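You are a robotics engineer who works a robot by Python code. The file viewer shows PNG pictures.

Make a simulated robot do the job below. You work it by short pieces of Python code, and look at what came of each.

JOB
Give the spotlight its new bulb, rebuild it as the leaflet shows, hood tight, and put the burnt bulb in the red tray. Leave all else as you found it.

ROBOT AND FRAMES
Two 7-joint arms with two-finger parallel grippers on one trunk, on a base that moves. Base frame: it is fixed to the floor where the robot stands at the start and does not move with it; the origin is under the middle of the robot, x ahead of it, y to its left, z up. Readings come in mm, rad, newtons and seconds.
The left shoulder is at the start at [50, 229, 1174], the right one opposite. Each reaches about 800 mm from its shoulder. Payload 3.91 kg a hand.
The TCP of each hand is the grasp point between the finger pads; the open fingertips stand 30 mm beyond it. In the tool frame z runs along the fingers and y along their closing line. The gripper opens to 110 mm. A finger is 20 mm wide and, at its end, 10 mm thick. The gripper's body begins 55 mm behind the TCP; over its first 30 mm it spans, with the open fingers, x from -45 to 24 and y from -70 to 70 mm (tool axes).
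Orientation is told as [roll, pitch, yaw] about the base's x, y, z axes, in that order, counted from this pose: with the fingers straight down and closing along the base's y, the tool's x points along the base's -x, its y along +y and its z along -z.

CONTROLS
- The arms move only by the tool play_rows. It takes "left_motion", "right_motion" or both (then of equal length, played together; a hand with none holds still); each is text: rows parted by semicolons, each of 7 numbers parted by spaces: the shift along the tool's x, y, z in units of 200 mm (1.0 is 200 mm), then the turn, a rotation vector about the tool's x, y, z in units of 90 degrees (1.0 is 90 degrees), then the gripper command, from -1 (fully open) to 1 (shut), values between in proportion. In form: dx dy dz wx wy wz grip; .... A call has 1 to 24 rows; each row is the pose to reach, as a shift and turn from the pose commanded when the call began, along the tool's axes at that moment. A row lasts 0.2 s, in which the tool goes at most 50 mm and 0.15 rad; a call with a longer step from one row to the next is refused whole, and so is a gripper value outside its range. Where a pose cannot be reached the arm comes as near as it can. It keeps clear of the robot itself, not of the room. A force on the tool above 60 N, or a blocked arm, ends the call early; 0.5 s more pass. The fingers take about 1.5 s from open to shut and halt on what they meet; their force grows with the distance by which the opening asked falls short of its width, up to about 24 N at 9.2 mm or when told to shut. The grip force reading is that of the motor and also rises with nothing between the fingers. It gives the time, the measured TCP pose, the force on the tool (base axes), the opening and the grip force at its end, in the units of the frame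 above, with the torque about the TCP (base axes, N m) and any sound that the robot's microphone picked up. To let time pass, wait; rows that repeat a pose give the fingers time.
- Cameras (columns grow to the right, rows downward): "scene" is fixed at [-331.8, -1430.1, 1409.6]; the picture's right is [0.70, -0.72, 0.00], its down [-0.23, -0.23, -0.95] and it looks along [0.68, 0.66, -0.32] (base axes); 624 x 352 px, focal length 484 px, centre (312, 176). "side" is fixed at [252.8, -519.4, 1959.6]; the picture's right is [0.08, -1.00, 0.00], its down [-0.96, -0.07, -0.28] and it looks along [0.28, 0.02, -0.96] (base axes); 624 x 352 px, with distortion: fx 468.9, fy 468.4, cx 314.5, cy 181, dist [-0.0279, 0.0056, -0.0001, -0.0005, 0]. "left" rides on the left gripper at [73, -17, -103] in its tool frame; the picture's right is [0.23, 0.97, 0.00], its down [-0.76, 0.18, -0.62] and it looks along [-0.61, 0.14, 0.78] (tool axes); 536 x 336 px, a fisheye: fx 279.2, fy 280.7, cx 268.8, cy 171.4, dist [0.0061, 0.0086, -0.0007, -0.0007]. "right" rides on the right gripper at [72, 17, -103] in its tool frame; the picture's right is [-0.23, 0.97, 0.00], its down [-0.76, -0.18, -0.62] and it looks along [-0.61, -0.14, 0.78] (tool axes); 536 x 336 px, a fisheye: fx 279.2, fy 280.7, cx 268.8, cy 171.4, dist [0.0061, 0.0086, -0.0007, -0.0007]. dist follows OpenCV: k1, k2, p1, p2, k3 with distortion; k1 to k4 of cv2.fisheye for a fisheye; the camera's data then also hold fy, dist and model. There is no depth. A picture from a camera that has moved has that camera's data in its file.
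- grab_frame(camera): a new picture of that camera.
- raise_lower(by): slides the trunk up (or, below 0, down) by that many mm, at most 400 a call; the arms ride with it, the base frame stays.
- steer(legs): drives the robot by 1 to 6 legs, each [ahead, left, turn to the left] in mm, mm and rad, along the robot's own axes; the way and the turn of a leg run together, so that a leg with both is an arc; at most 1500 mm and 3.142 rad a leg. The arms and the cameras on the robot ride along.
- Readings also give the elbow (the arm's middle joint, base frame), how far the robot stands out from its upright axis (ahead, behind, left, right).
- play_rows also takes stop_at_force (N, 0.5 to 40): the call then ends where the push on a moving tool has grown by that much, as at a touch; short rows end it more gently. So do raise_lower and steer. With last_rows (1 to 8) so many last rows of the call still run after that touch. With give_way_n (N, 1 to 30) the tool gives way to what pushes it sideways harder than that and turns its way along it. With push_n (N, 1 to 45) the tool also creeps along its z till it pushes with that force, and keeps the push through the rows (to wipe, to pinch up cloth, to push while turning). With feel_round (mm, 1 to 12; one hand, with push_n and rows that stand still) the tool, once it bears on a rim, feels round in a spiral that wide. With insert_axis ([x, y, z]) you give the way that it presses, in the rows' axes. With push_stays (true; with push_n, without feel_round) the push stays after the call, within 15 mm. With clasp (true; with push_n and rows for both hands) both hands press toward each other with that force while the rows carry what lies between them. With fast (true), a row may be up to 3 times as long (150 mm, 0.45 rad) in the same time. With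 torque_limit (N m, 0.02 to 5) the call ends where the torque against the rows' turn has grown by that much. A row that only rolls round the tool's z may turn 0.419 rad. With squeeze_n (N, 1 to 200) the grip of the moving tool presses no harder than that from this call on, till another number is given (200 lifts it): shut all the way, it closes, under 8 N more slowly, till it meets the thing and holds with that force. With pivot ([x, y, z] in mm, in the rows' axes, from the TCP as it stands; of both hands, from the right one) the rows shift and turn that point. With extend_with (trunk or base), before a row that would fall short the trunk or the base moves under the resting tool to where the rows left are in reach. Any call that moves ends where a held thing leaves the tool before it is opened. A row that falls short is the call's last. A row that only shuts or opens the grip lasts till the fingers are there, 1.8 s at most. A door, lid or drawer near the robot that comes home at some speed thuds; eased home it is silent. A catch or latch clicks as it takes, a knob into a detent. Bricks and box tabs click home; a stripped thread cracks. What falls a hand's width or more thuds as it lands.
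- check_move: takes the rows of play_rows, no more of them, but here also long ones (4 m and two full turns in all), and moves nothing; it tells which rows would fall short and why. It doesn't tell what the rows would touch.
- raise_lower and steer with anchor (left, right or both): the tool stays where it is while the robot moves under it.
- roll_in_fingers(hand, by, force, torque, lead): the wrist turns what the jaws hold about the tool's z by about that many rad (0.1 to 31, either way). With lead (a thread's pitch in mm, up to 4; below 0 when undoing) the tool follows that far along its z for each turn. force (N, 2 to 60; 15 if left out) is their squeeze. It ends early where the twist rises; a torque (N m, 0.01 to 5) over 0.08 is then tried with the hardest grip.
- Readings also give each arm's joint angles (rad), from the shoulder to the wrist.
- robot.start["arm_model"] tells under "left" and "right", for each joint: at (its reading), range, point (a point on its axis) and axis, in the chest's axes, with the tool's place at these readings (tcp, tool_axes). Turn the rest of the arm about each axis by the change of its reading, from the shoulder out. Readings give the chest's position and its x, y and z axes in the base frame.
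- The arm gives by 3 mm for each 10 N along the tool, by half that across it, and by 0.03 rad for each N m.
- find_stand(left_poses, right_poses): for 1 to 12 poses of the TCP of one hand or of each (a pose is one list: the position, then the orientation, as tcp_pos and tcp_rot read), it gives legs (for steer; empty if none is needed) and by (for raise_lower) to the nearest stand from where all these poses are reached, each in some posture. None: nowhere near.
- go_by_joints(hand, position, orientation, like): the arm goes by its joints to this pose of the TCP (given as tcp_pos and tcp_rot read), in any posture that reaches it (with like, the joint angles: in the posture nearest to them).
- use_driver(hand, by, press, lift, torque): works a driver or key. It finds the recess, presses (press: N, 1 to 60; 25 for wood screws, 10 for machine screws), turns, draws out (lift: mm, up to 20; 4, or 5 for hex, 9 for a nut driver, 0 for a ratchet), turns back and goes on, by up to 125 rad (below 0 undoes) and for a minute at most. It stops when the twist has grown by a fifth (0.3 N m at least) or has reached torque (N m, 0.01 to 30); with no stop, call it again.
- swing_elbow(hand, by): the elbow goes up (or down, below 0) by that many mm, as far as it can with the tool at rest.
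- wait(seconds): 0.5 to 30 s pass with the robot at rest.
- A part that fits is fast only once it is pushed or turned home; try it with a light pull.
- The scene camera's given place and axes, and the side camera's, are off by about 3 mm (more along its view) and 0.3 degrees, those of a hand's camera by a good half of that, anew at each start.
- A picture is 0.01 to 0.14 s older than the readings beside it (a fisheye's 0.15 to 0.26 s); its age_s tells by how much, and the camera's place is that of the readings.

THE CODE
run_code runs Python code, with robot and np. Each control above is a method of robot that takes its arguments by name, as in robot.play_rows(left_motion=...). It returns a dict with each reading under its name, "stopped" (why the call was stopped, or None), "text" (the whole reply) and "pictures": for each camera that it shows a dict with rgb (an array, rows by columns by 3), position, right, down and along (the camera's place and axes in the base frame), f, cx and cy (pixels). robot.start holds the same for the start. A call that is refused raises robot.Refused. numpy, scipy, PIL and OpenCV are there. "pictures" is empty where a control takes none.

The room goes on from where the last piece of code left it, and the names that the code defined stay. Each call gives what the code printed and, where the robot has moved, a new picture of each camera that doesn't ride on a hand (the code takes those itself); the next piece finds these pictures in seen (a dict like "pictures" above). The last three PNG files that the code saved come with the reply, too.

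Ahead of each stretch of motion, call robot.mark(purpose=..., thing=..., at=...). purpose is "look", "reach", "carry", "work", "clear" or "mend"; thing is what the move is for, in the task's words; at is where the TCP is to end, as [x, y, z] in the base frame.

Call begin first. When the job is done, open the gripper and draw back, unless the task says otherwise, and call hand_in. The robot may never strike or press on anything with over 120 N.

Request:
begin()

```text
The code runs in /workdir/runs/start0.
time: 0.0
left_tcp_pos: [352.6, 4.5, 1160.8]
left_tcp_rot: [0.0, 0.0, 0.002]
left_ft_force: [-0.1, 0.2, 0.5]
left_ft_torque: [0.0, 0.04, -0.02]
left_gripper_width: 109.9
left_grip_force: 0.0
left_joint angles: [2.037, 0.297, -1.503, 1.775, -1.091, 1.67, -1.621]
left_elbow: [319.4, 299.5, 1312.8]
right_tcp_pos: [276.9, -393.1, 1133.5]
right_tcp_rot: [0.001, 0.001, -0.002]
right_ft_force: [0.2, -0.7, 0.9]
right_ft_torque: [-0.02, -0.03, -0.02]
right_gripper_width: 109.9
right_grip_force: 0.1
right_joint angles: [0.777, 1.717, -0.278, 2.182, -1.178, 1.911, -2.538]
right_elbow: [35.2, -535.0, 1218.7]
trunk travel left (down, up): [-394.0, 109.0]
robot x, y, heading: [2.0, -5.1, -0.001]
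stands out: [399.0, 295.0, 352.0, 603.0]
chest position: [0.6, -0.4, 1174.1]
chest axes: [[1.0, 0.0, 0.0], [0.0, 1.0, 0.0], [0.0, 0.0, 1.0]]
at 0 s; pictures: scene, side
```

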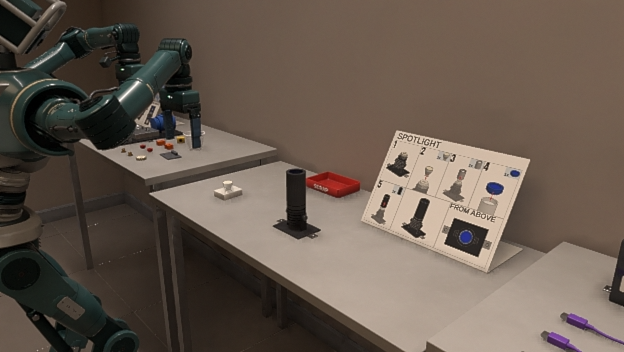

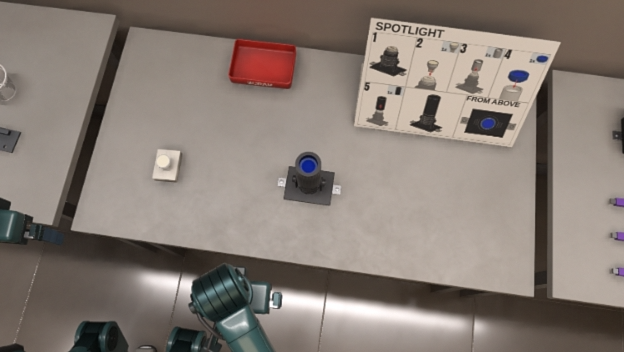

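```python
from PIL import Image
import cv2
print(robot.start.keys())
def save(p,name,s=2,box=None):
    im=Image.fromarray(p['rgb'])
    if box: im=im.crop(box)
    im=im.resize((int(im.width*s),int(im.height*s)),Image.LANCZOS); im.save(name)
P={}
for c in ['scene','side','left','right']:
    r=robot.grab_frame(camera=c)
    P[c]=r['pictures'][c]
    print(c,{k:v for k,v in P[c].items() if k!='rgb'})
save(P['side'],'a.png',6,(345,5,570,155))
save(P['scene'],'b.png',6,(350,120,540,280))
save(P['right'],'c.png',2)
print(robot.start['arm_model'])
```

```text
dict_keys(['stopped', 'text', 'time', 'left_tcp_pos', 'left_tcp_rot', 'left_ft_force', 'left_ft_torque', 'left_gripper_width', 'left_grip_force', 'left_joint angles', 'left_elbow', 'right_tcp_pos', 'right_tcp_rot', 'right_ft_force', 'right_ft_torque', 'right_gripper_width', 'right_grip_force', 'right_joint angles', 'right_elbow', 'trunk travel left (down, up)', 'robot x, y, heading', 'stands out', 'chest position', 'chest axes', 'pictures', 'arm_model'])
scene {'position': array([ -331.8, -1430.1,  1409.6]), 'right': array([ 0.6954, -0.7186,  0.    ]), 'down': array([-0.2324, -0.225 , -0.9462]), 'along': array([ 0.68  ,  0.658 , -0.3235]), 'f': 483.6, 'cx': 312.0, 'cy': 176.0, 'age_s': 0.119}
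side {'position': array([ 252.8, -519.4, 1959.6]), 'right': array([ 0.0761, -0.9971,  0.    ]), 'down': array([-0.9573, -0.073 , -0.2798]), 'along': array([ 0.279 ,  0.0213, -0.9601]), 'f': 468.9, 'cx': 314.5, 'cy': 181.0, 'fy': 468.4, 'dist': array([-0.0279,  0.0056, -0.0001, -0.0005,  0.    ]), 'model': 'radial', 'age_s': 0.122}
left {'position': array([ 278.9,  -14.4, 1264.2]), 'right': array([-2.255e-01,  9.742e-01,  5.000e-04]), 'down': array([0.7633, 0.1763, 0.6216]), 'along': array([ 0.6056,  0.1405, -0.7833]), 'f': 279.2, 'cx': 268.8, 'cy': 171.4, 'fy': 280.7, 'dist': array([ 0.0061,  0.0086, -0.0007, -0.0007]), 'model': 'fisheye', 'age_s': 0.238}
right {'position': array([ 205.8, -375.1, 1236.1]), 'right': array([ 2.272e-01,  9.738e-01, -8.000e-04]), 'down': array([ 0.7624, -0.1774,  0.6223]), 'along': array([ 0.6059, -0.1421, -0.7828]), 'f': 279.2, 'cx': 268.8, 'cy': 171.4, 'fy': 280.7, 'dist': array([ 0.0061,  0.0086, -0.0007, -0.0007]), 'model': 'fisheye', 'age_s': 0.226}
{'left': {'at': [2.03645, 0.29601, -1.50273, 1.77517, -1.09101, 1.67063, -1.62124], 'range': [[-1.15192, 2.96706], [-0.40143, 2.56563], [-2.56563, 2.56563], [0.03491, 2.51327], [-2.86234, 2.86234], [-2.00713, 2.00713], [-3.00197, 3.00197]], 'point': [[50.0, 164.6, 0.0], [50.0, 229.0, 0.0], [129.5, 256.1, 39.9], [319.5, 300.3, 137.0], [342.1, 206.8, 155.8], [352.6, 4.1, 176.2], [352.6, 4.0, 121.2]], 'axis': [[0.0, -1.0, 0.0], [-0.449, 0.0, 0.8935], [-0.8547, -0.2917, -0.4294], [0.4657, -0.0651, -0.8826], [-0.0512, 0.9936, -0.1003], [0.9987, 0.0515, 0.0001], [-0.0001, 0.0006, 1.0]], 'slides': [False, False, False, False, False, False, False], 'tcp': [352.6, 4.0, -13.8], 'tool_axes': [[-1.0, -0.001, -0.0001], [-0.001, 1.0, -0.0006], [0.0001, -0.0006, -1.0]]}, 'right': {'at': [0.77632, 1.71758,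 -0.27803, 2.18201, -1.17757, 1.91079, -2.53823], 'range': [[-1.15192, 2.96706], [-0.40143, 2.56563], [-2.56563, 2.56563], [0.03491, 2.51327], [-2.86234, 2.86234], [-2.00713, 2.00713], [-3.00197, 3.00197]], 'point': [[50.0, -164.6, 0.0], [50.0, -229.0, 0.0], [40.5, -321.0, 9.7], [35.8, -536.5, 41.9], [118.7, -501.8, 81.2], [277.1, -392.7, 149.1], [277.1, -392.7, 94.1]], 'axis': [[0.0, -1.0, 0.0], [-0.7135, 0.0, -0.7007], [-0.1025, -0.9893, 0.1043], [-0.4706, 0.1406, 0.871], [0.7765, 0.5348, 0.3332], [-0.5673, 0.8235, 0.0004], [-0.0005, 0.0002, -1.0]], 'slides': [False, False, False, False, False, False, False], 'tcp': [277.0, -392.7, -40.9], 'tool_axes': [[-1.0, 0.0, 0.0005], [0.0, 1.0, 0.0002], [-0.0005, 0.0002, -1.0]]}}
at 0 s; pictures: a.png, b.png, c.png
```

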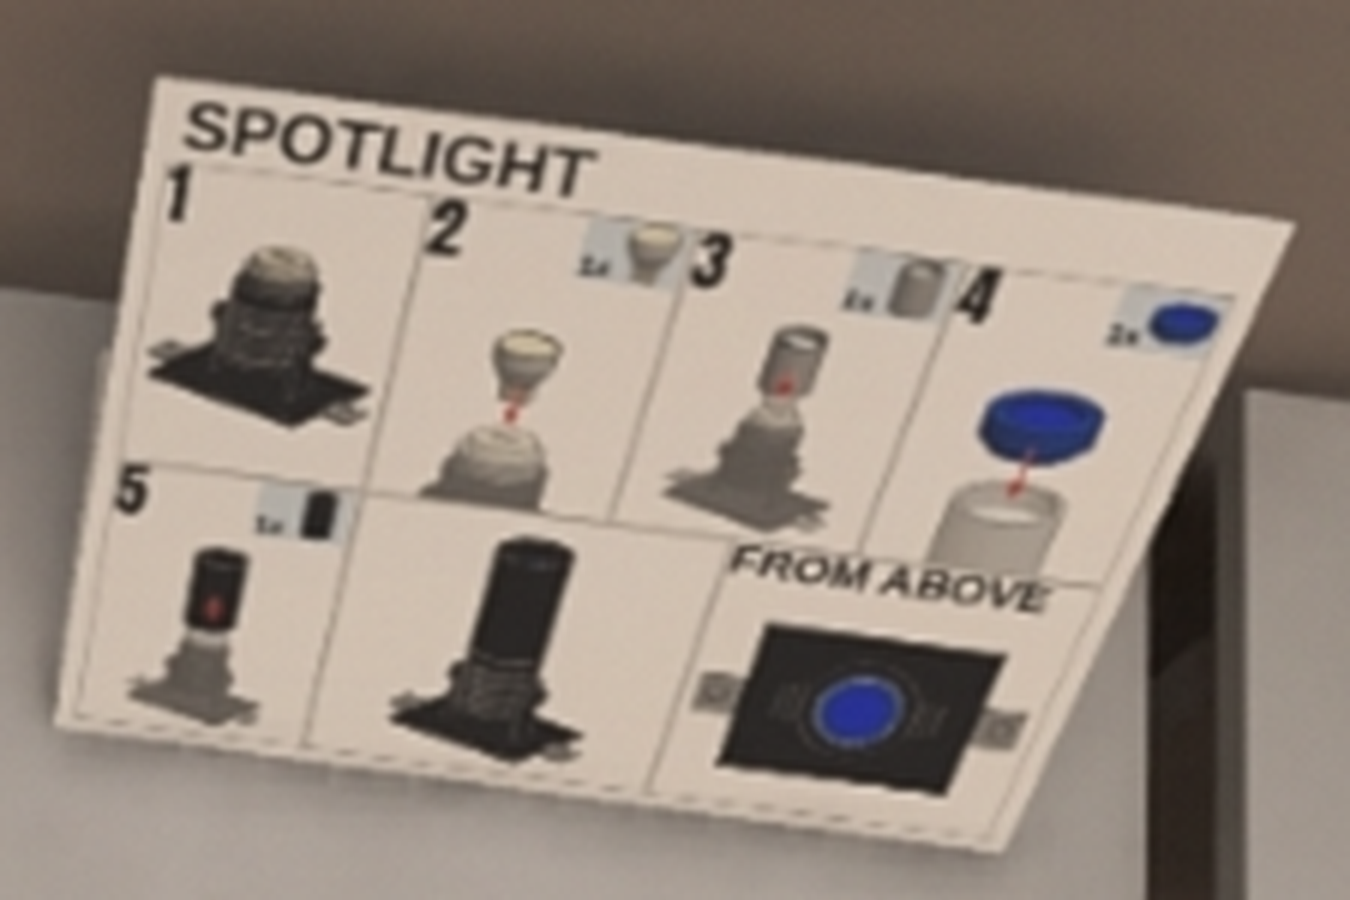

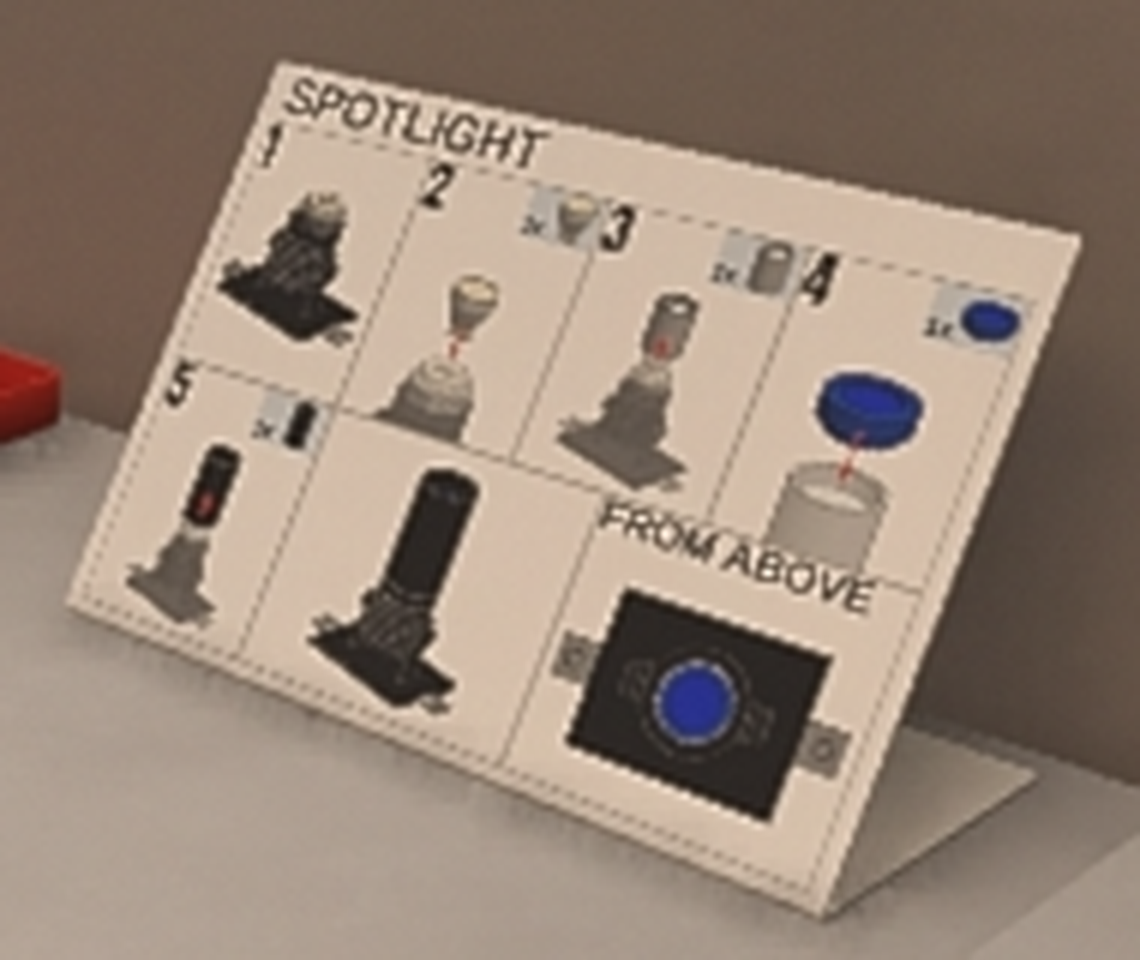

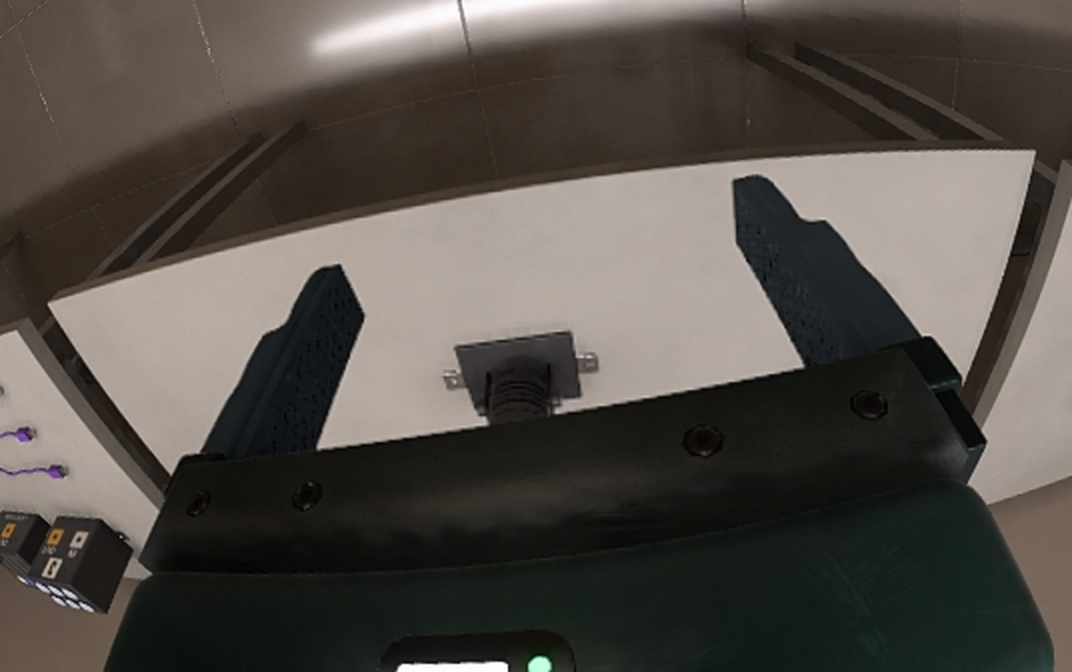

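```python
save(P['side'],'a.png',8,(140,130,350,220))
save(P['scene'],'b.png',8,(200,155,370,250))
save(P['left'],'c.png',2)
```

```text
at 0 s; pictures: a.png, b.png, c.png
```

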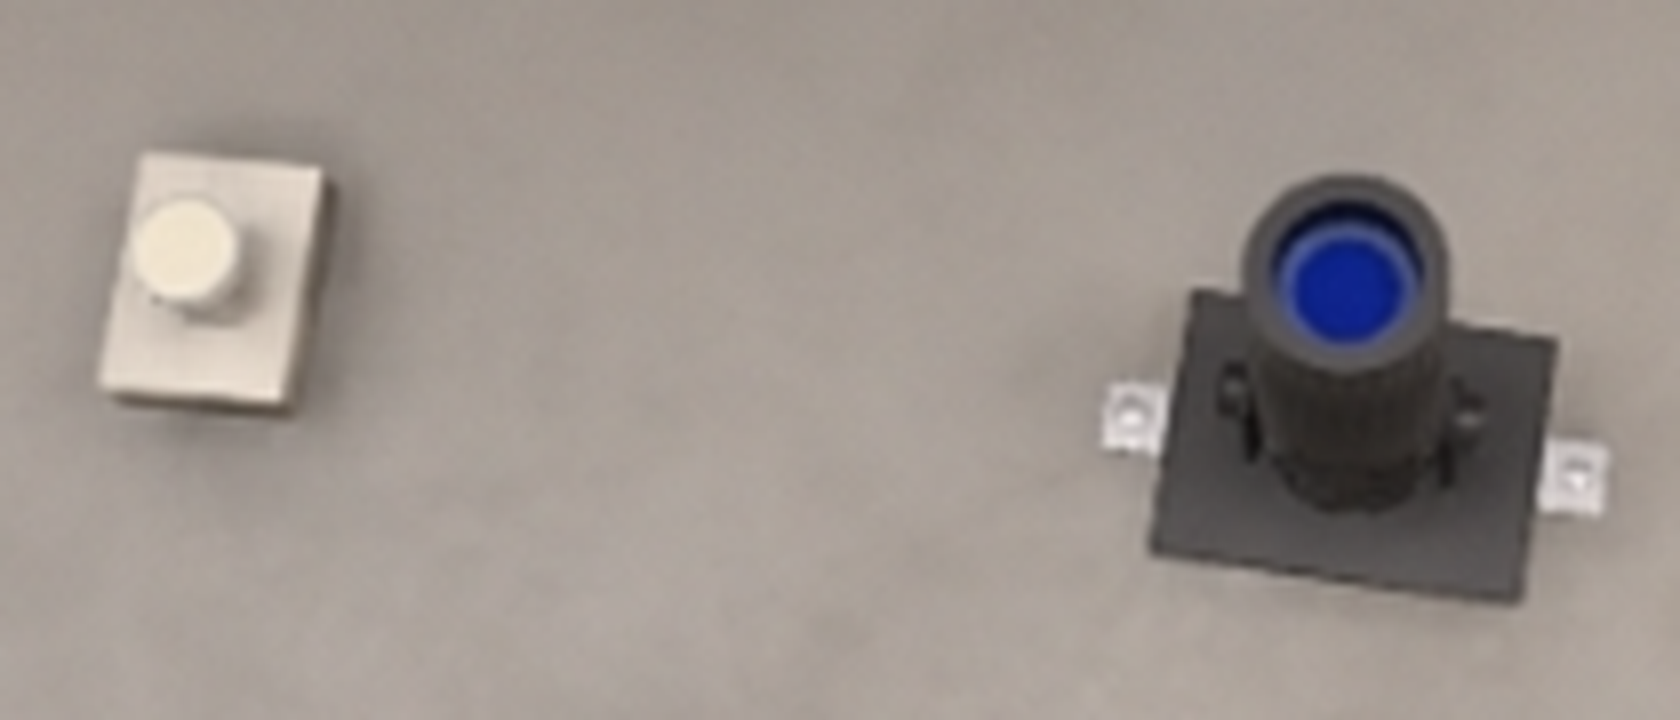

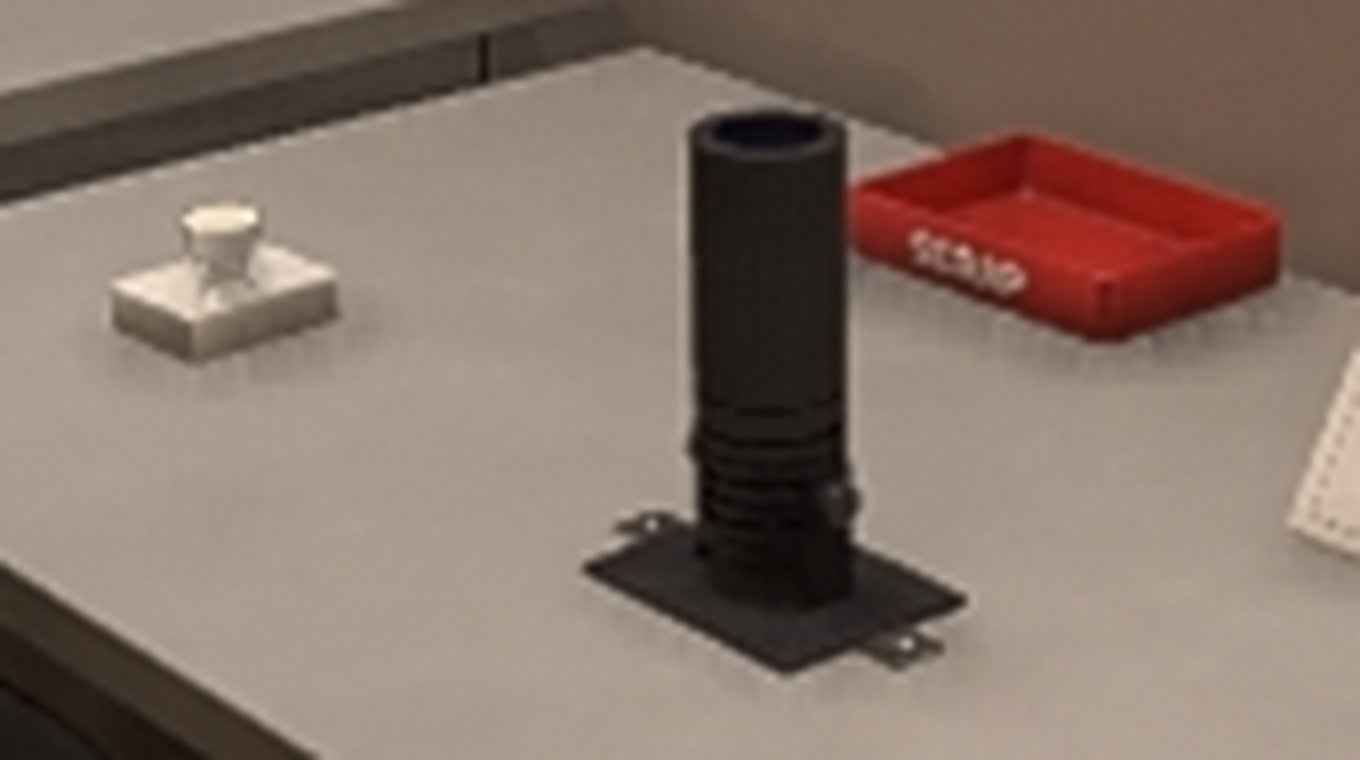

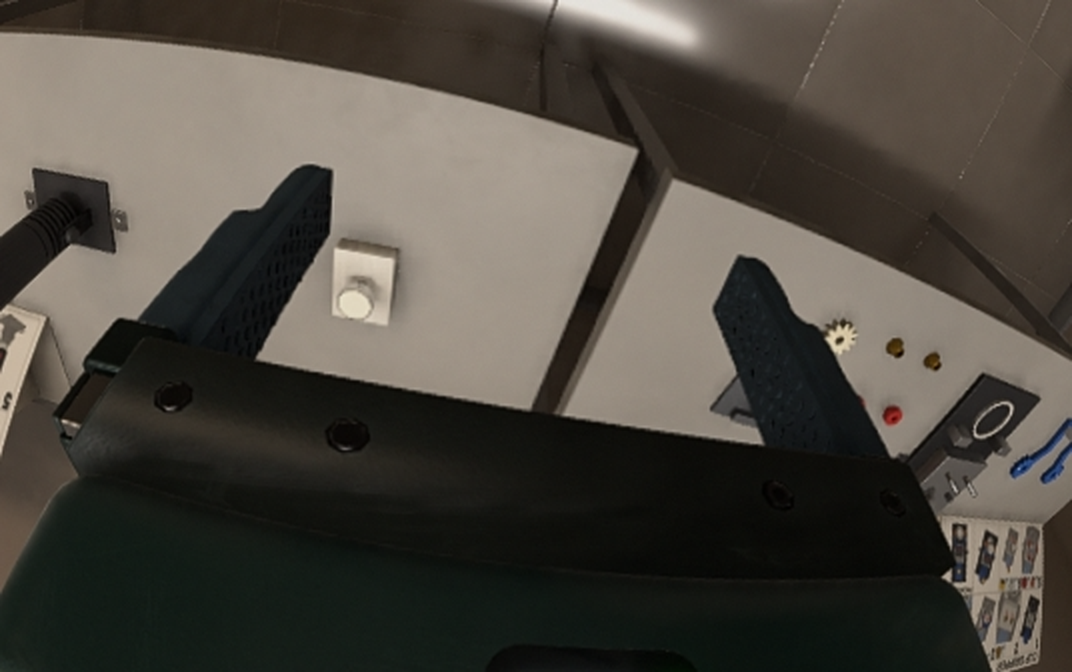

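```python
from scipy.spatial.transform import Rotation as Rot
from scipy.optimize import least_squares
def Kof(p): return np.array([[p['f'],0,p['cx']],[0,p.get('fy',p['f']),p['cy']],[0,0,1.]])
def Rc(p):
    M=np.array([p['right'],p['down'],p['along']]).T
    u,s,vt=np.linalg.svd(M); return u@vt
def ray(p,uv):
    uv=np.array(uv,float).reshape(1,1,2); K=Kof(p)
    if p.get('model')=='fisheye':
        x=(uv[0,0,0]-K[0,2])/K[0,0]; y=(uv[0,0,1]-K[1,2])/K[1,1]; td=np.hypot(x,y); k=p['dist']; t=td
        for i in range(20): t=td/(1+k[0]*t**2+k[1]*t**4+k[2]*t**6+k[3]*t**8)
        d=np.array([x/td*np.sin(t),y/td*np.sin(t),np.cos(t)])
    else:
        if 'dist' in p: n=cv2.undistortPoints(uv,K,np.array(p['dist'],float))[0,0]
        else: n=[(uv[0,0,0]-K[0,2])/K[0,0],(uv[0,0,1]-K[1,2])/K[1,1]]
        d=np.array([n[0],n[1],1.])
    d=Rc(p)@d; return np.array(p['position'],float),d/np.linalg.norm(d)
def proj(p,X):
    X=np.atleast_2d(np.array(X,float)); c=(X-p['position'])@Rc(p); K=Kof(p)
    if p.get('model')=='fisheye':
        r=np.hypot(c[:,0],c[:,1]); t=np.arctan2(r,c[:,2]); k=p['dist']; td=t*(1+k[0]*t**2+k[1]*t**4+k[2]*t**6+k[3]*t**8)
        o=np.stack([K[0,0]*td*c[:,0]/r+K[0,2],K[1,1]*td*c[:,1]/r+K[1,2]],1)
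    else:
        o=cv2.projectPoints(c,np.zeros(3),np.zeros(3),K,np.array(p.get('dist',np.zeros(5)),float))[0][:,0]
    return o if len(o)>1 else o[0]
def tri(obs):
    A=np.zeros((3,3));b=np.zeros(3)
    for p,uv in obs:
        o,d=ray(p,uv);M=np.eye(3)-np.outer(d,d);A+=M;b+=M@o
    X=np.linalg.solve(A,b)
    return X.round(1),[np.round(proj(p,X)-uv,1) for p,uv in obs]
def onz(p,uv,z):
    o,d=ray(p,uv); return (o+d*(z-o[2])/d[2]).round(1)
def cr(u,v,s,x0,y0): return np.array([x0+u/s-0.5,y0+v/s-0.5])
sd=lambda u,v:cr(u,v,8,140,130); sc=lambda u,v:cr(u,v,8,200,155); h2=lambda u,v:cr(u,v,2,0,0)
S,C,L,R=P['side'],P['scene'],P['left'],P['right']
print('hood top',tri([(S,sd(1346,272)),(C,sc(768,132))]))
print('plate near left',tri([(S,sd(1150,552)),(C,sc(583,568)),(R,h2(571,331)),(L,h2(108,181))]))
print('plate near right',tri([(S,sd(1521,602)),(C,sc(790,671)),(R,h2(454,347)),(L,h2(33,168))]))
print('plate far right',tri([(S,sd(1558,340)),(C,sc(968,598))]))
print('screw R',tri([(S,sd(1577,476)),(C,sc(908,645)),(R,h2(452,380))]))
print('screw L',tri([(S,sd(1132,416)),(C,sc(655,523)),(R,h2(589,362)),(L,h2(121,220))]))
print('bulb top',tri([(S,sd(186,250)),(C,sc(221,216)),(L,h2(355,303))]))
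print('block near right',tri([(S,sd(284,399)),(C,sc(192,321)),(L,h2(335,248))]))
print('block near left',tri([(S,sd(101,387)),(C,sc(111,287)),(L,h2(396,258))]))
print('block far right',tri([(S,sd(324,167)),(C,sc(337,275)),(L,h2(333,317))]))
print('table corner',tri([(S,(71,230)),(C,(149,193)),(L,h2(638,150)),(R,h2(1035,151))]))
save(P['side'],'a.png',8,(215,25,315,100))
save(P['right'],'b.png',8,(210,150,310,220))
save(P['left'],'c.png',6,(0,70,220,175))
```

```text
hood top (array([ 579.4, -480.5,  974.7]), [array([ 0.5, -0.5]), array([-0.5,  0.1])])
plate near left (array([ 533.8, -421.6,  800.7]), [array([1.3, 1.4]), array([-1.3, -0.1]), array([-1.1, -0.1]), array([1.2, 3.1])])
plate near right (array([ 526.2, -540.3,  801.6]), [array([1.3, 1.4]), array([-1.4, -0.2]), array([-1.3,  0. ]), array([1.4, 2.7])])
plate far right (array([ 619.1, -543.5,  798.8]), [array([ 0.3, -0.3]), array([-0.3,  0.1])])
screw R (array([ 573.7, -554.6,  798.3]), [array([ 1.1, -0.1]), array([-0.8,  0.4]), array([0.8, 0.7])])
screw L (array([ 579. , -411.5,  800.4]), [array([1.3, 1.1]), array([-1.5,  0.2]), array([-1. ,  0.6]), array([1.1, 2.5])])
bulb top (array([ 598. , -115.8,  847.7]), [array([1.7, 0.8]), array([-0.9,  0.2]), array([0.7, 2.6])])
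block near right (array([ 559.8, -144.9,  818.3]), [array([1.8, 0.9]), array([-0.8, -0. ]), array([1. , 2.3])])
block near left (array([559.9, -85.3, 817.5]), [array([1.6, 0.7]), array([-0.9,  0.1]), array([0.7, 2.4])])
block far right (array([ 638.8, -145.2,  819. ]), [array([1.6, 0.6]), array([-0.4, -0.3]), array([1.2, 1.1])])
table corner (array([415.6, 106.3, 796.3]), [array([1.2, 0. ]), array([-1.5,  0.2]), array([-0.3,  2.2]), array([-0.1,  0.3])])
at 0 s; pictures: a.png, b.png, c.png
```

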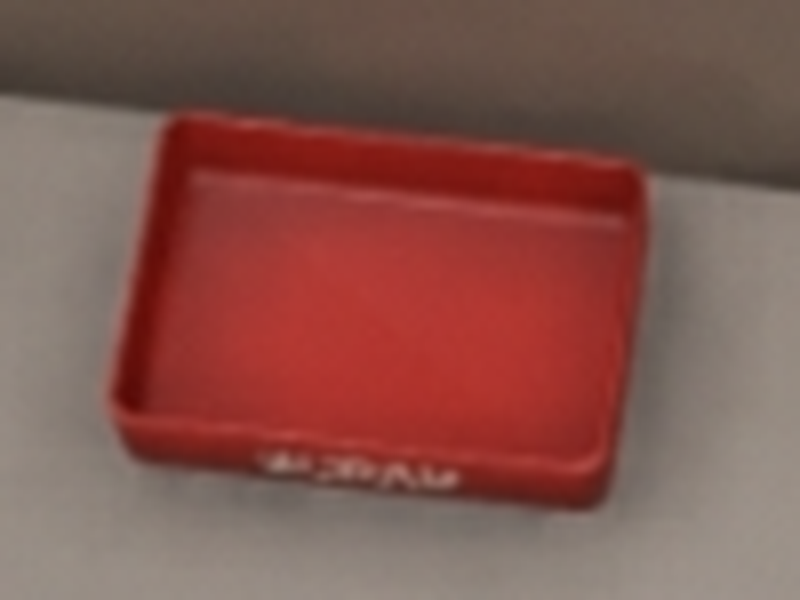

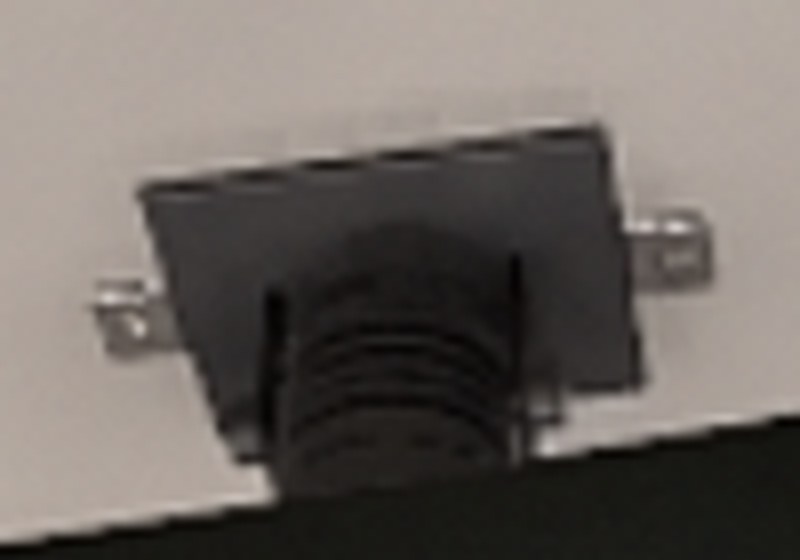

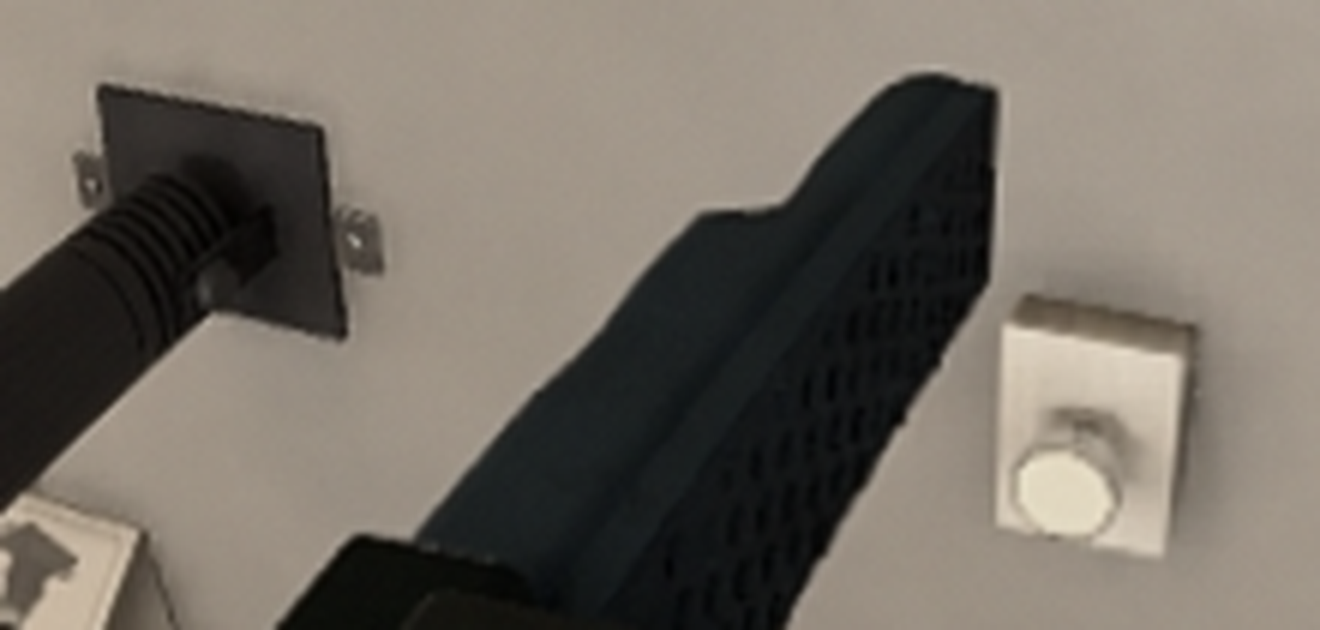

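```python
t8=lambda u,v:cr(u,v,8,215,25)
print('tray rim near right',tri([(S,t8(603,468)),(C,sc(1103,281))]))
print('tray rim far right',tri([(S,t8(645,165)),(C,sc(1282,213))]))
print('tray rim far left',tri([(S,t8(170,112)),(C,sc(1023,131))]))
print('tray rim near left',onz(S,t8(110,410),828))
print('table front', onz(S,(71,230),797),onz(S,(534,296),797),'back',onz(S,(130,27),797))
l6=lambda u,v:cr(u,v,6,345,5); c6=lambda u,v:cr(u,v,6,350,120)
for a,b in [((155,77),(279,61)),((1297,223),(1083,237)),((1003,853),(822,917)),((54,723),(66,604))]:
    print('leaflet',tri([(S,l6(*a)),(C,c6(*b))]))
AM=robot.start['arm_model']['right']
R0=np.diag([-1.,1,-1])
def Rt(rpy): return Rot.from_euler('xyz',rpy).as_matrix()@R0
def rpy_of(M): return Rot.from_matrix(M@R0.T).as_euler('xyz')
def fk(q,AM=AM):
    T=np.eye(4); pts=[]
    for i in range(7):
        a=np.array(AM['axis'][i]);a/=np.linalg.norm(a);p=np.array(AM['point'][i])
        pts.append(T[:3,:3]@p+T[:3,3])
        M=Rot.from_rotvec(a*(q[i]-AM['at'][i])).as_matrix();Ti=np.eye(4);Ti[:3,:3]=M;Ti[:3,3]=p-M@p;T=T@Ti
    return T[:3,:3]@np.array(AM['tcp'])+T[:3,3],T[:3,:3]@np.array(AM['tool_axes']).T,np.array(pts)
pts=np.array(AM['point']);print(np.linalg.norm(pts[3]-pts[1]),np.linalg.norm(pts[5]-pts[3]))
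poses=[[578,-482,960,0,0,0],[578,-482,1080,0,0,0],[578,-482,900,0,0,0],[598,-116,850,0,0,0],[540,-340,820,0,0,0],[560,-650,880,0,0,0]]
print(robot.find_stand(right_poses=poses)['text'])
print(robot.find_stand(right_poses=poses+[[860,-345,850,0,-0.6,0]])['text'])
print(robot.find_stand(right_poses=poses+[[860,-345,850,0,0,0]])['text'])
save(P['scene'],'a.png',3,(0,0,330,352))
```

```text
tray rim near right (array([ 850.6, -407.5,  826.4]), [array([ 0., -0.]), array([-0.,  0.])])
tray rim far right (array([ 966.5, -412. ,  828.9]), [array([ 0.2, -0.2]), array([-0.2,  0.1])])
tray rim far left (array([ 976. , -246. ,  827.4]), [array([ 0.1, -0.2]), array([-0.1,  0. ])])
tray rim near left [ 858.9 -240.   828. ]
table front [415.3 109.  797. ] [  340.8 -1047.4   797. ] back [1010.9   70.6  797. ]
leaflet (array([ 905.2, -595.5, 1059.2]), [array([ 0.3, -0.3]), array([-0.2,  0.1])])
leaflet (array([  875.9, -1018. ,  1059.9]), [array([-0.1,  0.1]), array([ 0.1, -0.1])])
leaflet (array([  724.6, -1007.6,   798.3]), [array([-0.,  0.]), array([ 0., -0.])])
leaflet (array([ 754.6, -586.2,  797.9]), [array([ 0.2, -0.2]), array([-0.2,  0.1])])
310.66621959910606 300.6592257024554
legs: [[150.0, -150.0, 0.0]]
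by: 0.0
legs: [[150.0, -75.0, 0.0], [0.0, 0.0, 0.262]]
by: -100.0
legs: [[225.0, -225.0, 0.0], [0.0, 0.0, 0.262]]
by: 0.0
at 0 s; pictures: scene, side, a.png
```

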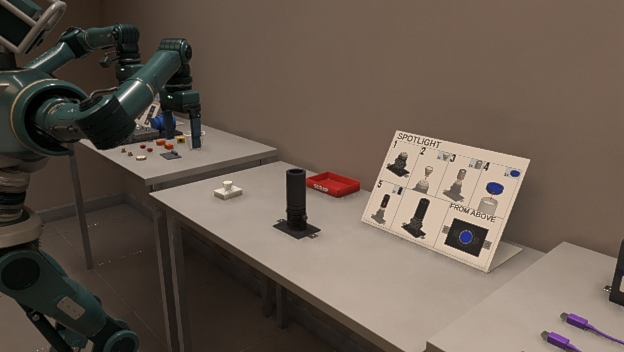

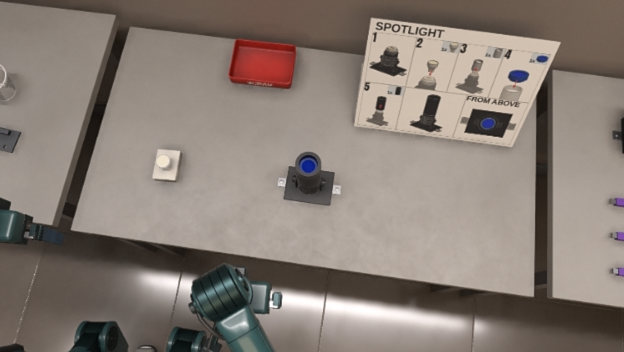

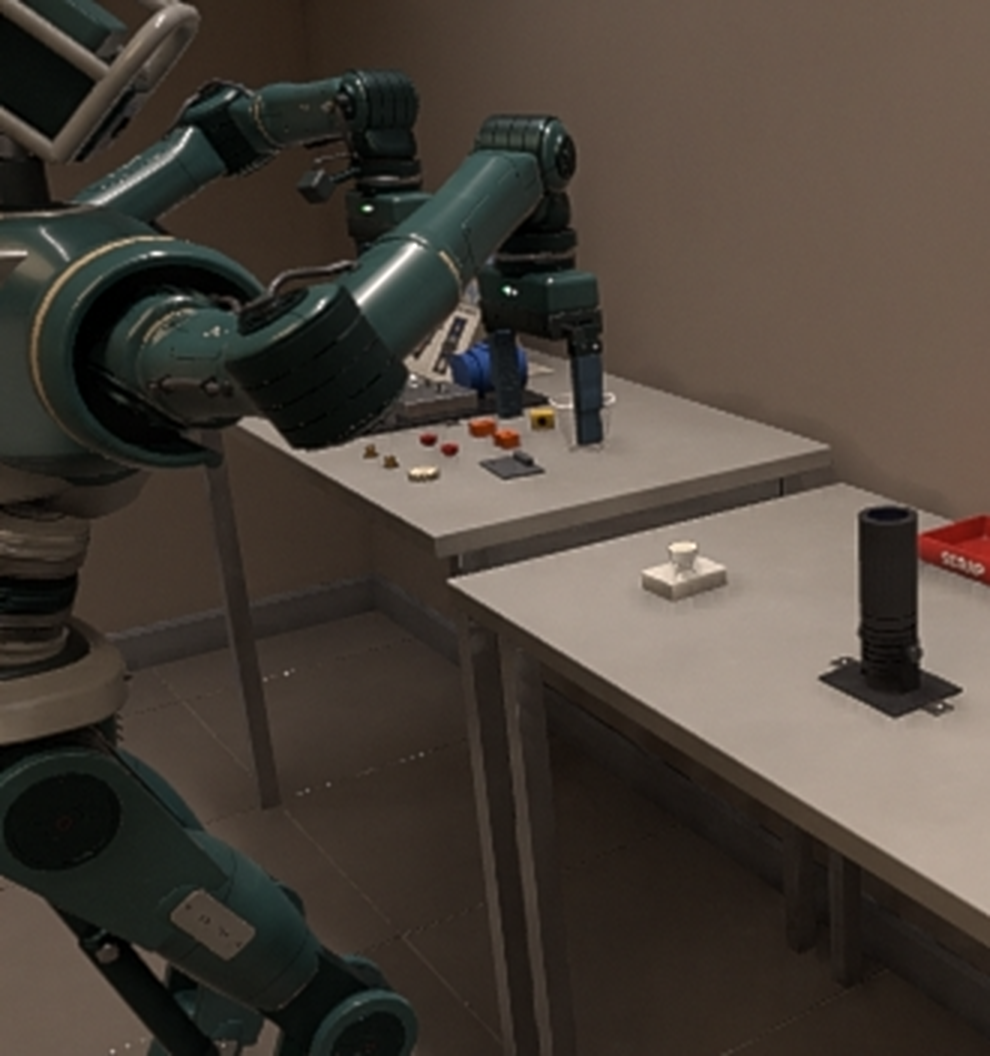

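```python
from PIL import ImageDraw
def view(p,name,s=2,box=None,pts=None,gamma=1.0,lines=None):
    a=(255*(p['rgb']/255.)**gamma).astype(np.uint8)
    im=Image.fromarray(a)
    if box is None: box=(0,0,im.width,im.height)
    box=tuple(int(b) for b in box)
    im=im.crop(box); im=im.resize((int(im.width*s),int(im.height*s)),Image.BICUBIC)
    d=ImageDraw.Draw(im)
    f=lambda uv:((uv[0]+0.5-box[0])*s,(uv[1]+0.5-box[1])*s)
    if pts is not None:
        for X in pts:
            u,v=f(proj(p,X)); d.ellipse((u-2,v-2,u+2,v+2),fill=(0,255,0))
    if lines is not None:
        for Ls in lines:
            d.line([f(x) for x in proj(p,Ls)],fill=(255,0,0),width=1)
    im.save(name)
def circ(c,r,n=73,M=np.eye(3)):
    t=np.linspace(0,2*np.pi,n); return np.array(c)+np.stack([r*np.cos(t),r*np.sin(t),0*t],1)@M.T
view(S,'a.png',4,(0,190,360,352),gamma=0.6,lines=[circ([0,0,0],295),circ([0,0,250],295)])
view(C,'b.png',4,(0,130,330,352),gamma=0.6,pts=[[x,0,z] for x in (0,100,200,300) for z in (500,600,700,800,900)])
print('leg foot',onz(L,h2(545,55),0),onz(L,h2(598,65),0),onz(R,h2(750,50),0),onz(R,h2(800,50),0))
```

```text
leg foot [471.2  45.1   0. ] [465.  163.9   0. ] [464.  44.   0.] [475.4 167.1   0. ]
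at 0 s; pictures: a.png, b.png
```

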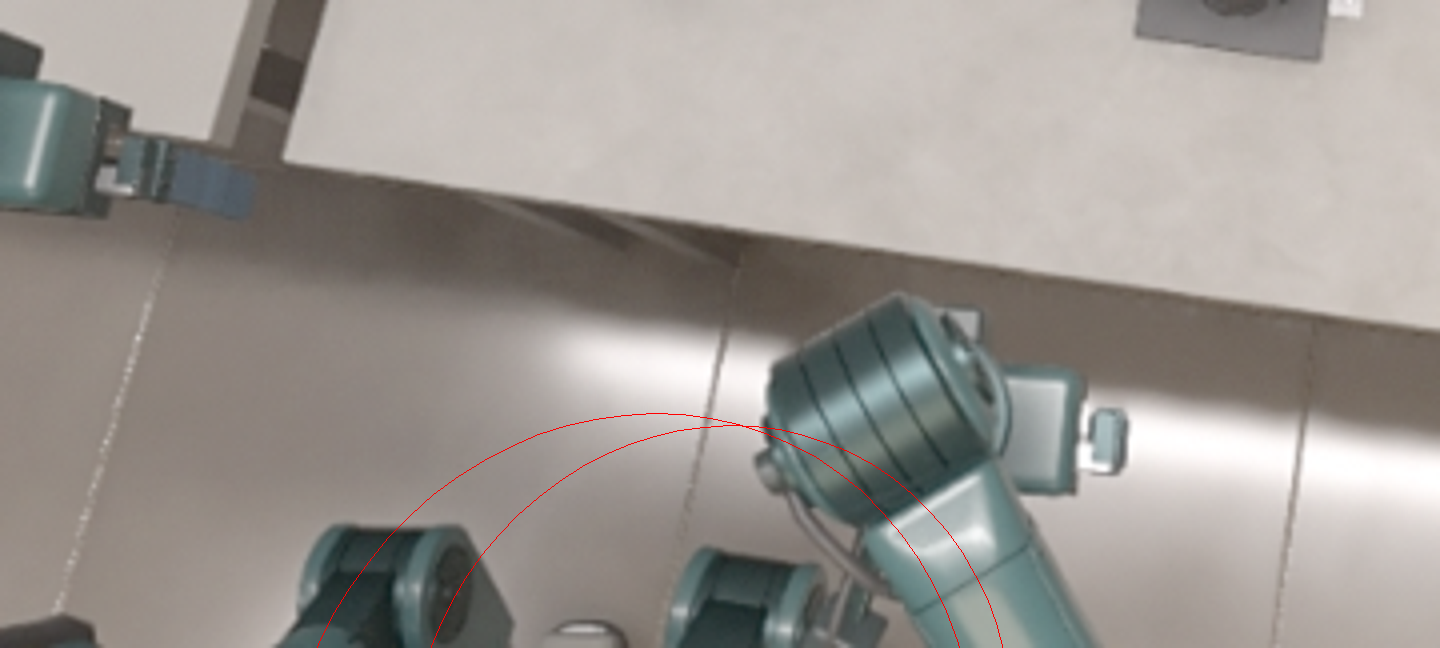

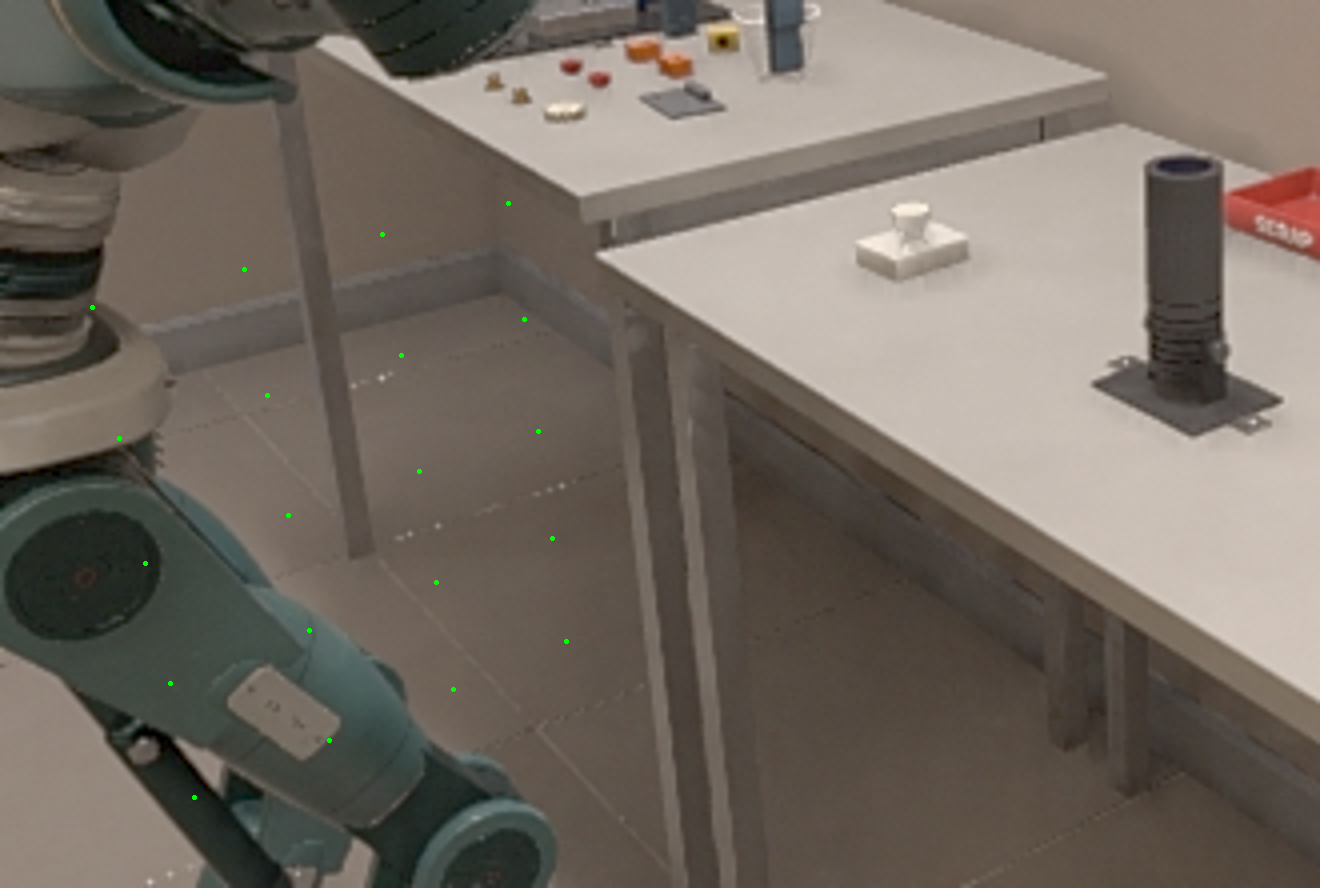

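```python
LOG=[]
def show(r):
    global last
    last=r; LOG.append(r)
    ks=['time','right_tcp_pos','right_tcp_rot','right_ft_force','right_ft_torque','right_gripper_width','right_grip_force','right_joint angles']
    print(' | '.join(f"{k.replace('right_','')}: {np.array(r[k]).tolist()}" for k in ks if k in r),'| stopped:',r['stopped'])
    known=('time','left_','right_','trunk travel','robot x','stands out','chest')
    for l in r['text'].splitlines():
        if not l.startswith(known): print('   >>',l)
    return r
def grab(c='right'): 
    r=robot.grab_frame(camera=c); p=r['pictures'][c]
    p['tcp']=np.array(last['right_tcp_pos']);p['rot']=np.array(last['right_tcp_rot']);p['w']=last['right_gripper_width']
    return p
robot.mark(purpose='reach',thing='spotlight hood',at=[545,-374,1133])
r=show(robot.steer(legs=[[131,-125,0.35]]))
print(r['text'])
V={}
V['a0']=grab(); view(V['a0'],'a.png',2,gamma=0.8)
```

```text
time: 2.0 | tcp_pos: [542.3, -373.3, 1133.0] | tcp_rot: [0.0, 0.0, 0.349] | ft_force: [0.7, -0.4, -0.4] | ft_torque: [-0.02, 0.01, 0.03] | gripper_width: 109.9 | grip_force: 0.1 | joint angles: [0.777, 1.717, -0.278, 2.182, -1.178, 1.911, -2.538] | stopped: None
time: 2.0
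left_tcp_pos: [477.4, 23.9, 1159.5]
left_tcp_rot: [-0.001, -0.001, 0.351]
left_ft_force: [-0.7, 0.4, 1.0]
left_ft_torque: [0.01, 0.02, -0.03]
left_gripper_width: 109.9
left_grip_force: 0.0
left_joint angles: [2.037, 0.297, -1.503, 1.775, -1.091, 1.67, -1.621]
left_elbow: [343.6, 292.6, 1310.7]
right_tcp_pos: [542.3, -373.3, 1133.0]
right_tcp_rot: [0.0, 0.0, 0.349]
right_ft_force: [0.7, -0.4, -0.4]
right_ft_torque: [-0.02, 0.01, 0.03]
right_gripper_width: 109.9
right_grip_force: 0.1
right_joint angles: [0.777, 1.717, -0.278, 2.182, -1.178, 1.911, -2.538]
right_elbow: [364.6, -590.8, 1219.4]
trunk travel left (down, up): [-394.0, 109.0]
robot x, y, heading: [151.2, -98.6, 0.347]
stands out: [400.0, 295.0, 352.0, 603.0]
chest position: [146.5, -99.9, 1174.3]
chest axes: [[0.9396, 0.3423, -0.0004], [-0.3423, 0.9396, 0.0002], [0.0004, 0.0, 1.0]]
at 2 s; pictures: scene, side, a.png
```

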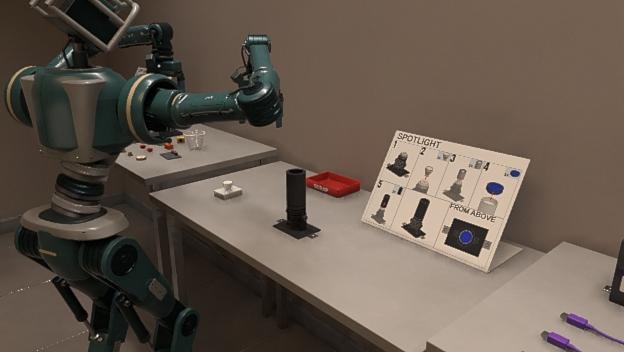

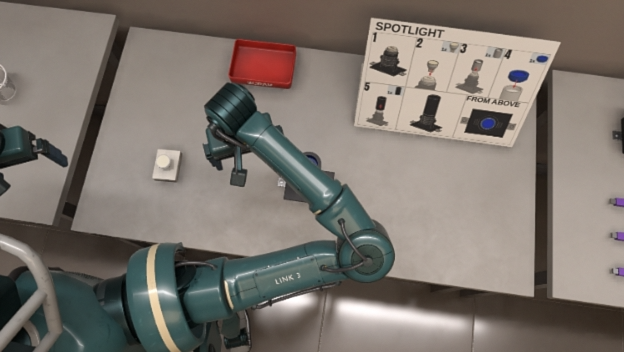

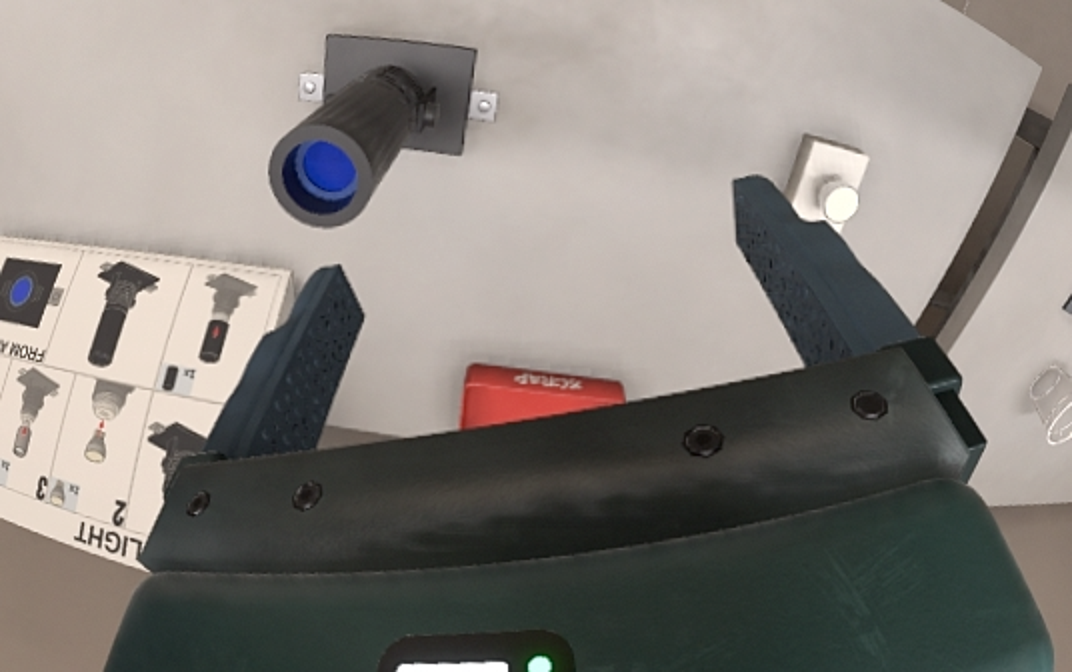

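```python
from scipy.spatial.transform import Slerp
from scipy.interpolate import PchipInterpolator
def g_of(w): return 1-2*w/110.
class St: pass
st=St(); st.p=np.array(last['right_tcp_pos'],float); st.R=Rt(last['right_tcp_rot']); st.g=-1.0
def sync():
    st.p=np.array(last['right_tcp_pos'],float); st.R=Rt(last['right_tcp_rot'])
def rows_of(poses):
    out=[]
    for p,M,g in poses:
        d=st.R.T@(np.array(p)-st.p)/200; w=Rot.from_matrix(st.R.T@M).as_rotvec()/(np.pi/2)
        out.append(' '.join(f'{x:.5f}' for x in [*d,*w,np.clip(g,-1,1)]))
    return '; '.join(out)
def path(wps,w=None,v=42,om=0.14,rad=30,minrows=2,hold=0):
    """wps: list of (pos,rpy or None); corners are rounded, speed eases in and out"""
    Ps=[st.p]+[np.array(a,float) for a,b in wps]; Rs=[st.R]
    for a,b in wps: Rs.append(Rs[-1] if b is None else (b if np.ndim(b)==2 else Rt(b)))
    dur=[max(np.linalg.norm(Ps[i+1]-Ps[i])/v,Rot.from_matrix(Rs[i].T@Rs[i+1]).magnitude()/om,1e-3) for i in range(len(wps))]
    T=np.r_[0,np.cumsum(dur)]; sl=Slerp(T,Rot.from_matrix(np.array(Rs))); Ps=np.array(Ps)
    lin=lambda t:np.array([np.interp(t,T,Ps[:,k]) for k in range(3)])
    def pos(t):
        for i in range(1,len(T)-1):
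            a=min(0.5,rad/max(np.linalg.norm(Ps[i]-Ps[i-1]),1e-6))*dur[i-1]; b=min(0.5,rad/max(np.linalg.norm(Ps[i+1]-Ps[i]),1e-6))*dur[i]
            if T[i]-a<t<T[i]+b:
                u=(t-T[i]+a)/(a+b); return (1-u)**2*lin(T[i]-a)+2*u*(1-u)*Ps[i]+u*u*lin(T[i]+b)
        return lin(t)
    n=minrows
    while True:
        sp=np.ones(n); sp[0]=0.5; sp[-1]=0.35
        if n>3: sp[-2]=0.75
        if sp.sum()>=T[-1]: break
        n+=1
    ts=np.minimum(np.cumsum(sp)/sp.sum()*T[-1],T[-1])
    g1=st.g if w is None else g_of(w)
    out=[(pos(t),sl(t).as_matrix(),g1) for t in ts]
    return out+[out[-1]]*hold
def play(poses,**kw):
    assert len(poses)<=24,len(poses)
    r=robot.play_rows(right_motion=rows_of(poses),**kw); show(r)
    st.p,st.R,st.g=np.array(poses[-1][0]),poses[-1][1],poses[-1][2]
    if r['stopped'] or any(k in kw for k in('push_n','give_way_n')): sync()
    return r
def chk(poses): print(len(poses),'rows:',robot.check_move(right_motion=rows_of(poses))['text'])
def mark(pu,th,at): robot.mark(purpose=pu,thing=th,at=[float(round(x,1)) for x in at])
print(tri([(S,sd(1346,272)),(C,sc(768,132)),(V['a0'],h2(321,175))]))
ps=path([([574,-470,1065],[0,0,-1.1])])
chk(ps)
mark('reach','spotlight hood',[574,-470,1065])
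play(ps)
V['a1']=grab(); view(V['a1'],'a.png',2,gamma=0.8)
```

```text
(array([ 578.8, -481.3,  975.5]), [array([ 0.8, -0.4]), array([-0.5, -0. ]), array([ 0.8, -0. ])])
12 rows: every row is in reach
time: 4.7 | tcp_pos: [573.6, -470.5, 1066.2] | tcp_rot: [-0.003, 0.0, -1.101] | ft_force: [0.7, -0.7, -0.8] | ft_torque: [0.02, 0.0, -0.01] | gripper_width: 109.9 | grip_force: 0.0 | joint angles: [0.696, 2.061, -0.723, 2.028, -1.222, 1.445, -1.581] | stopped: None
   >> right joints allow a turn about the tool's z of: [4.887, -1.396]
at 5 s; pictures: scene, side, a.png
```

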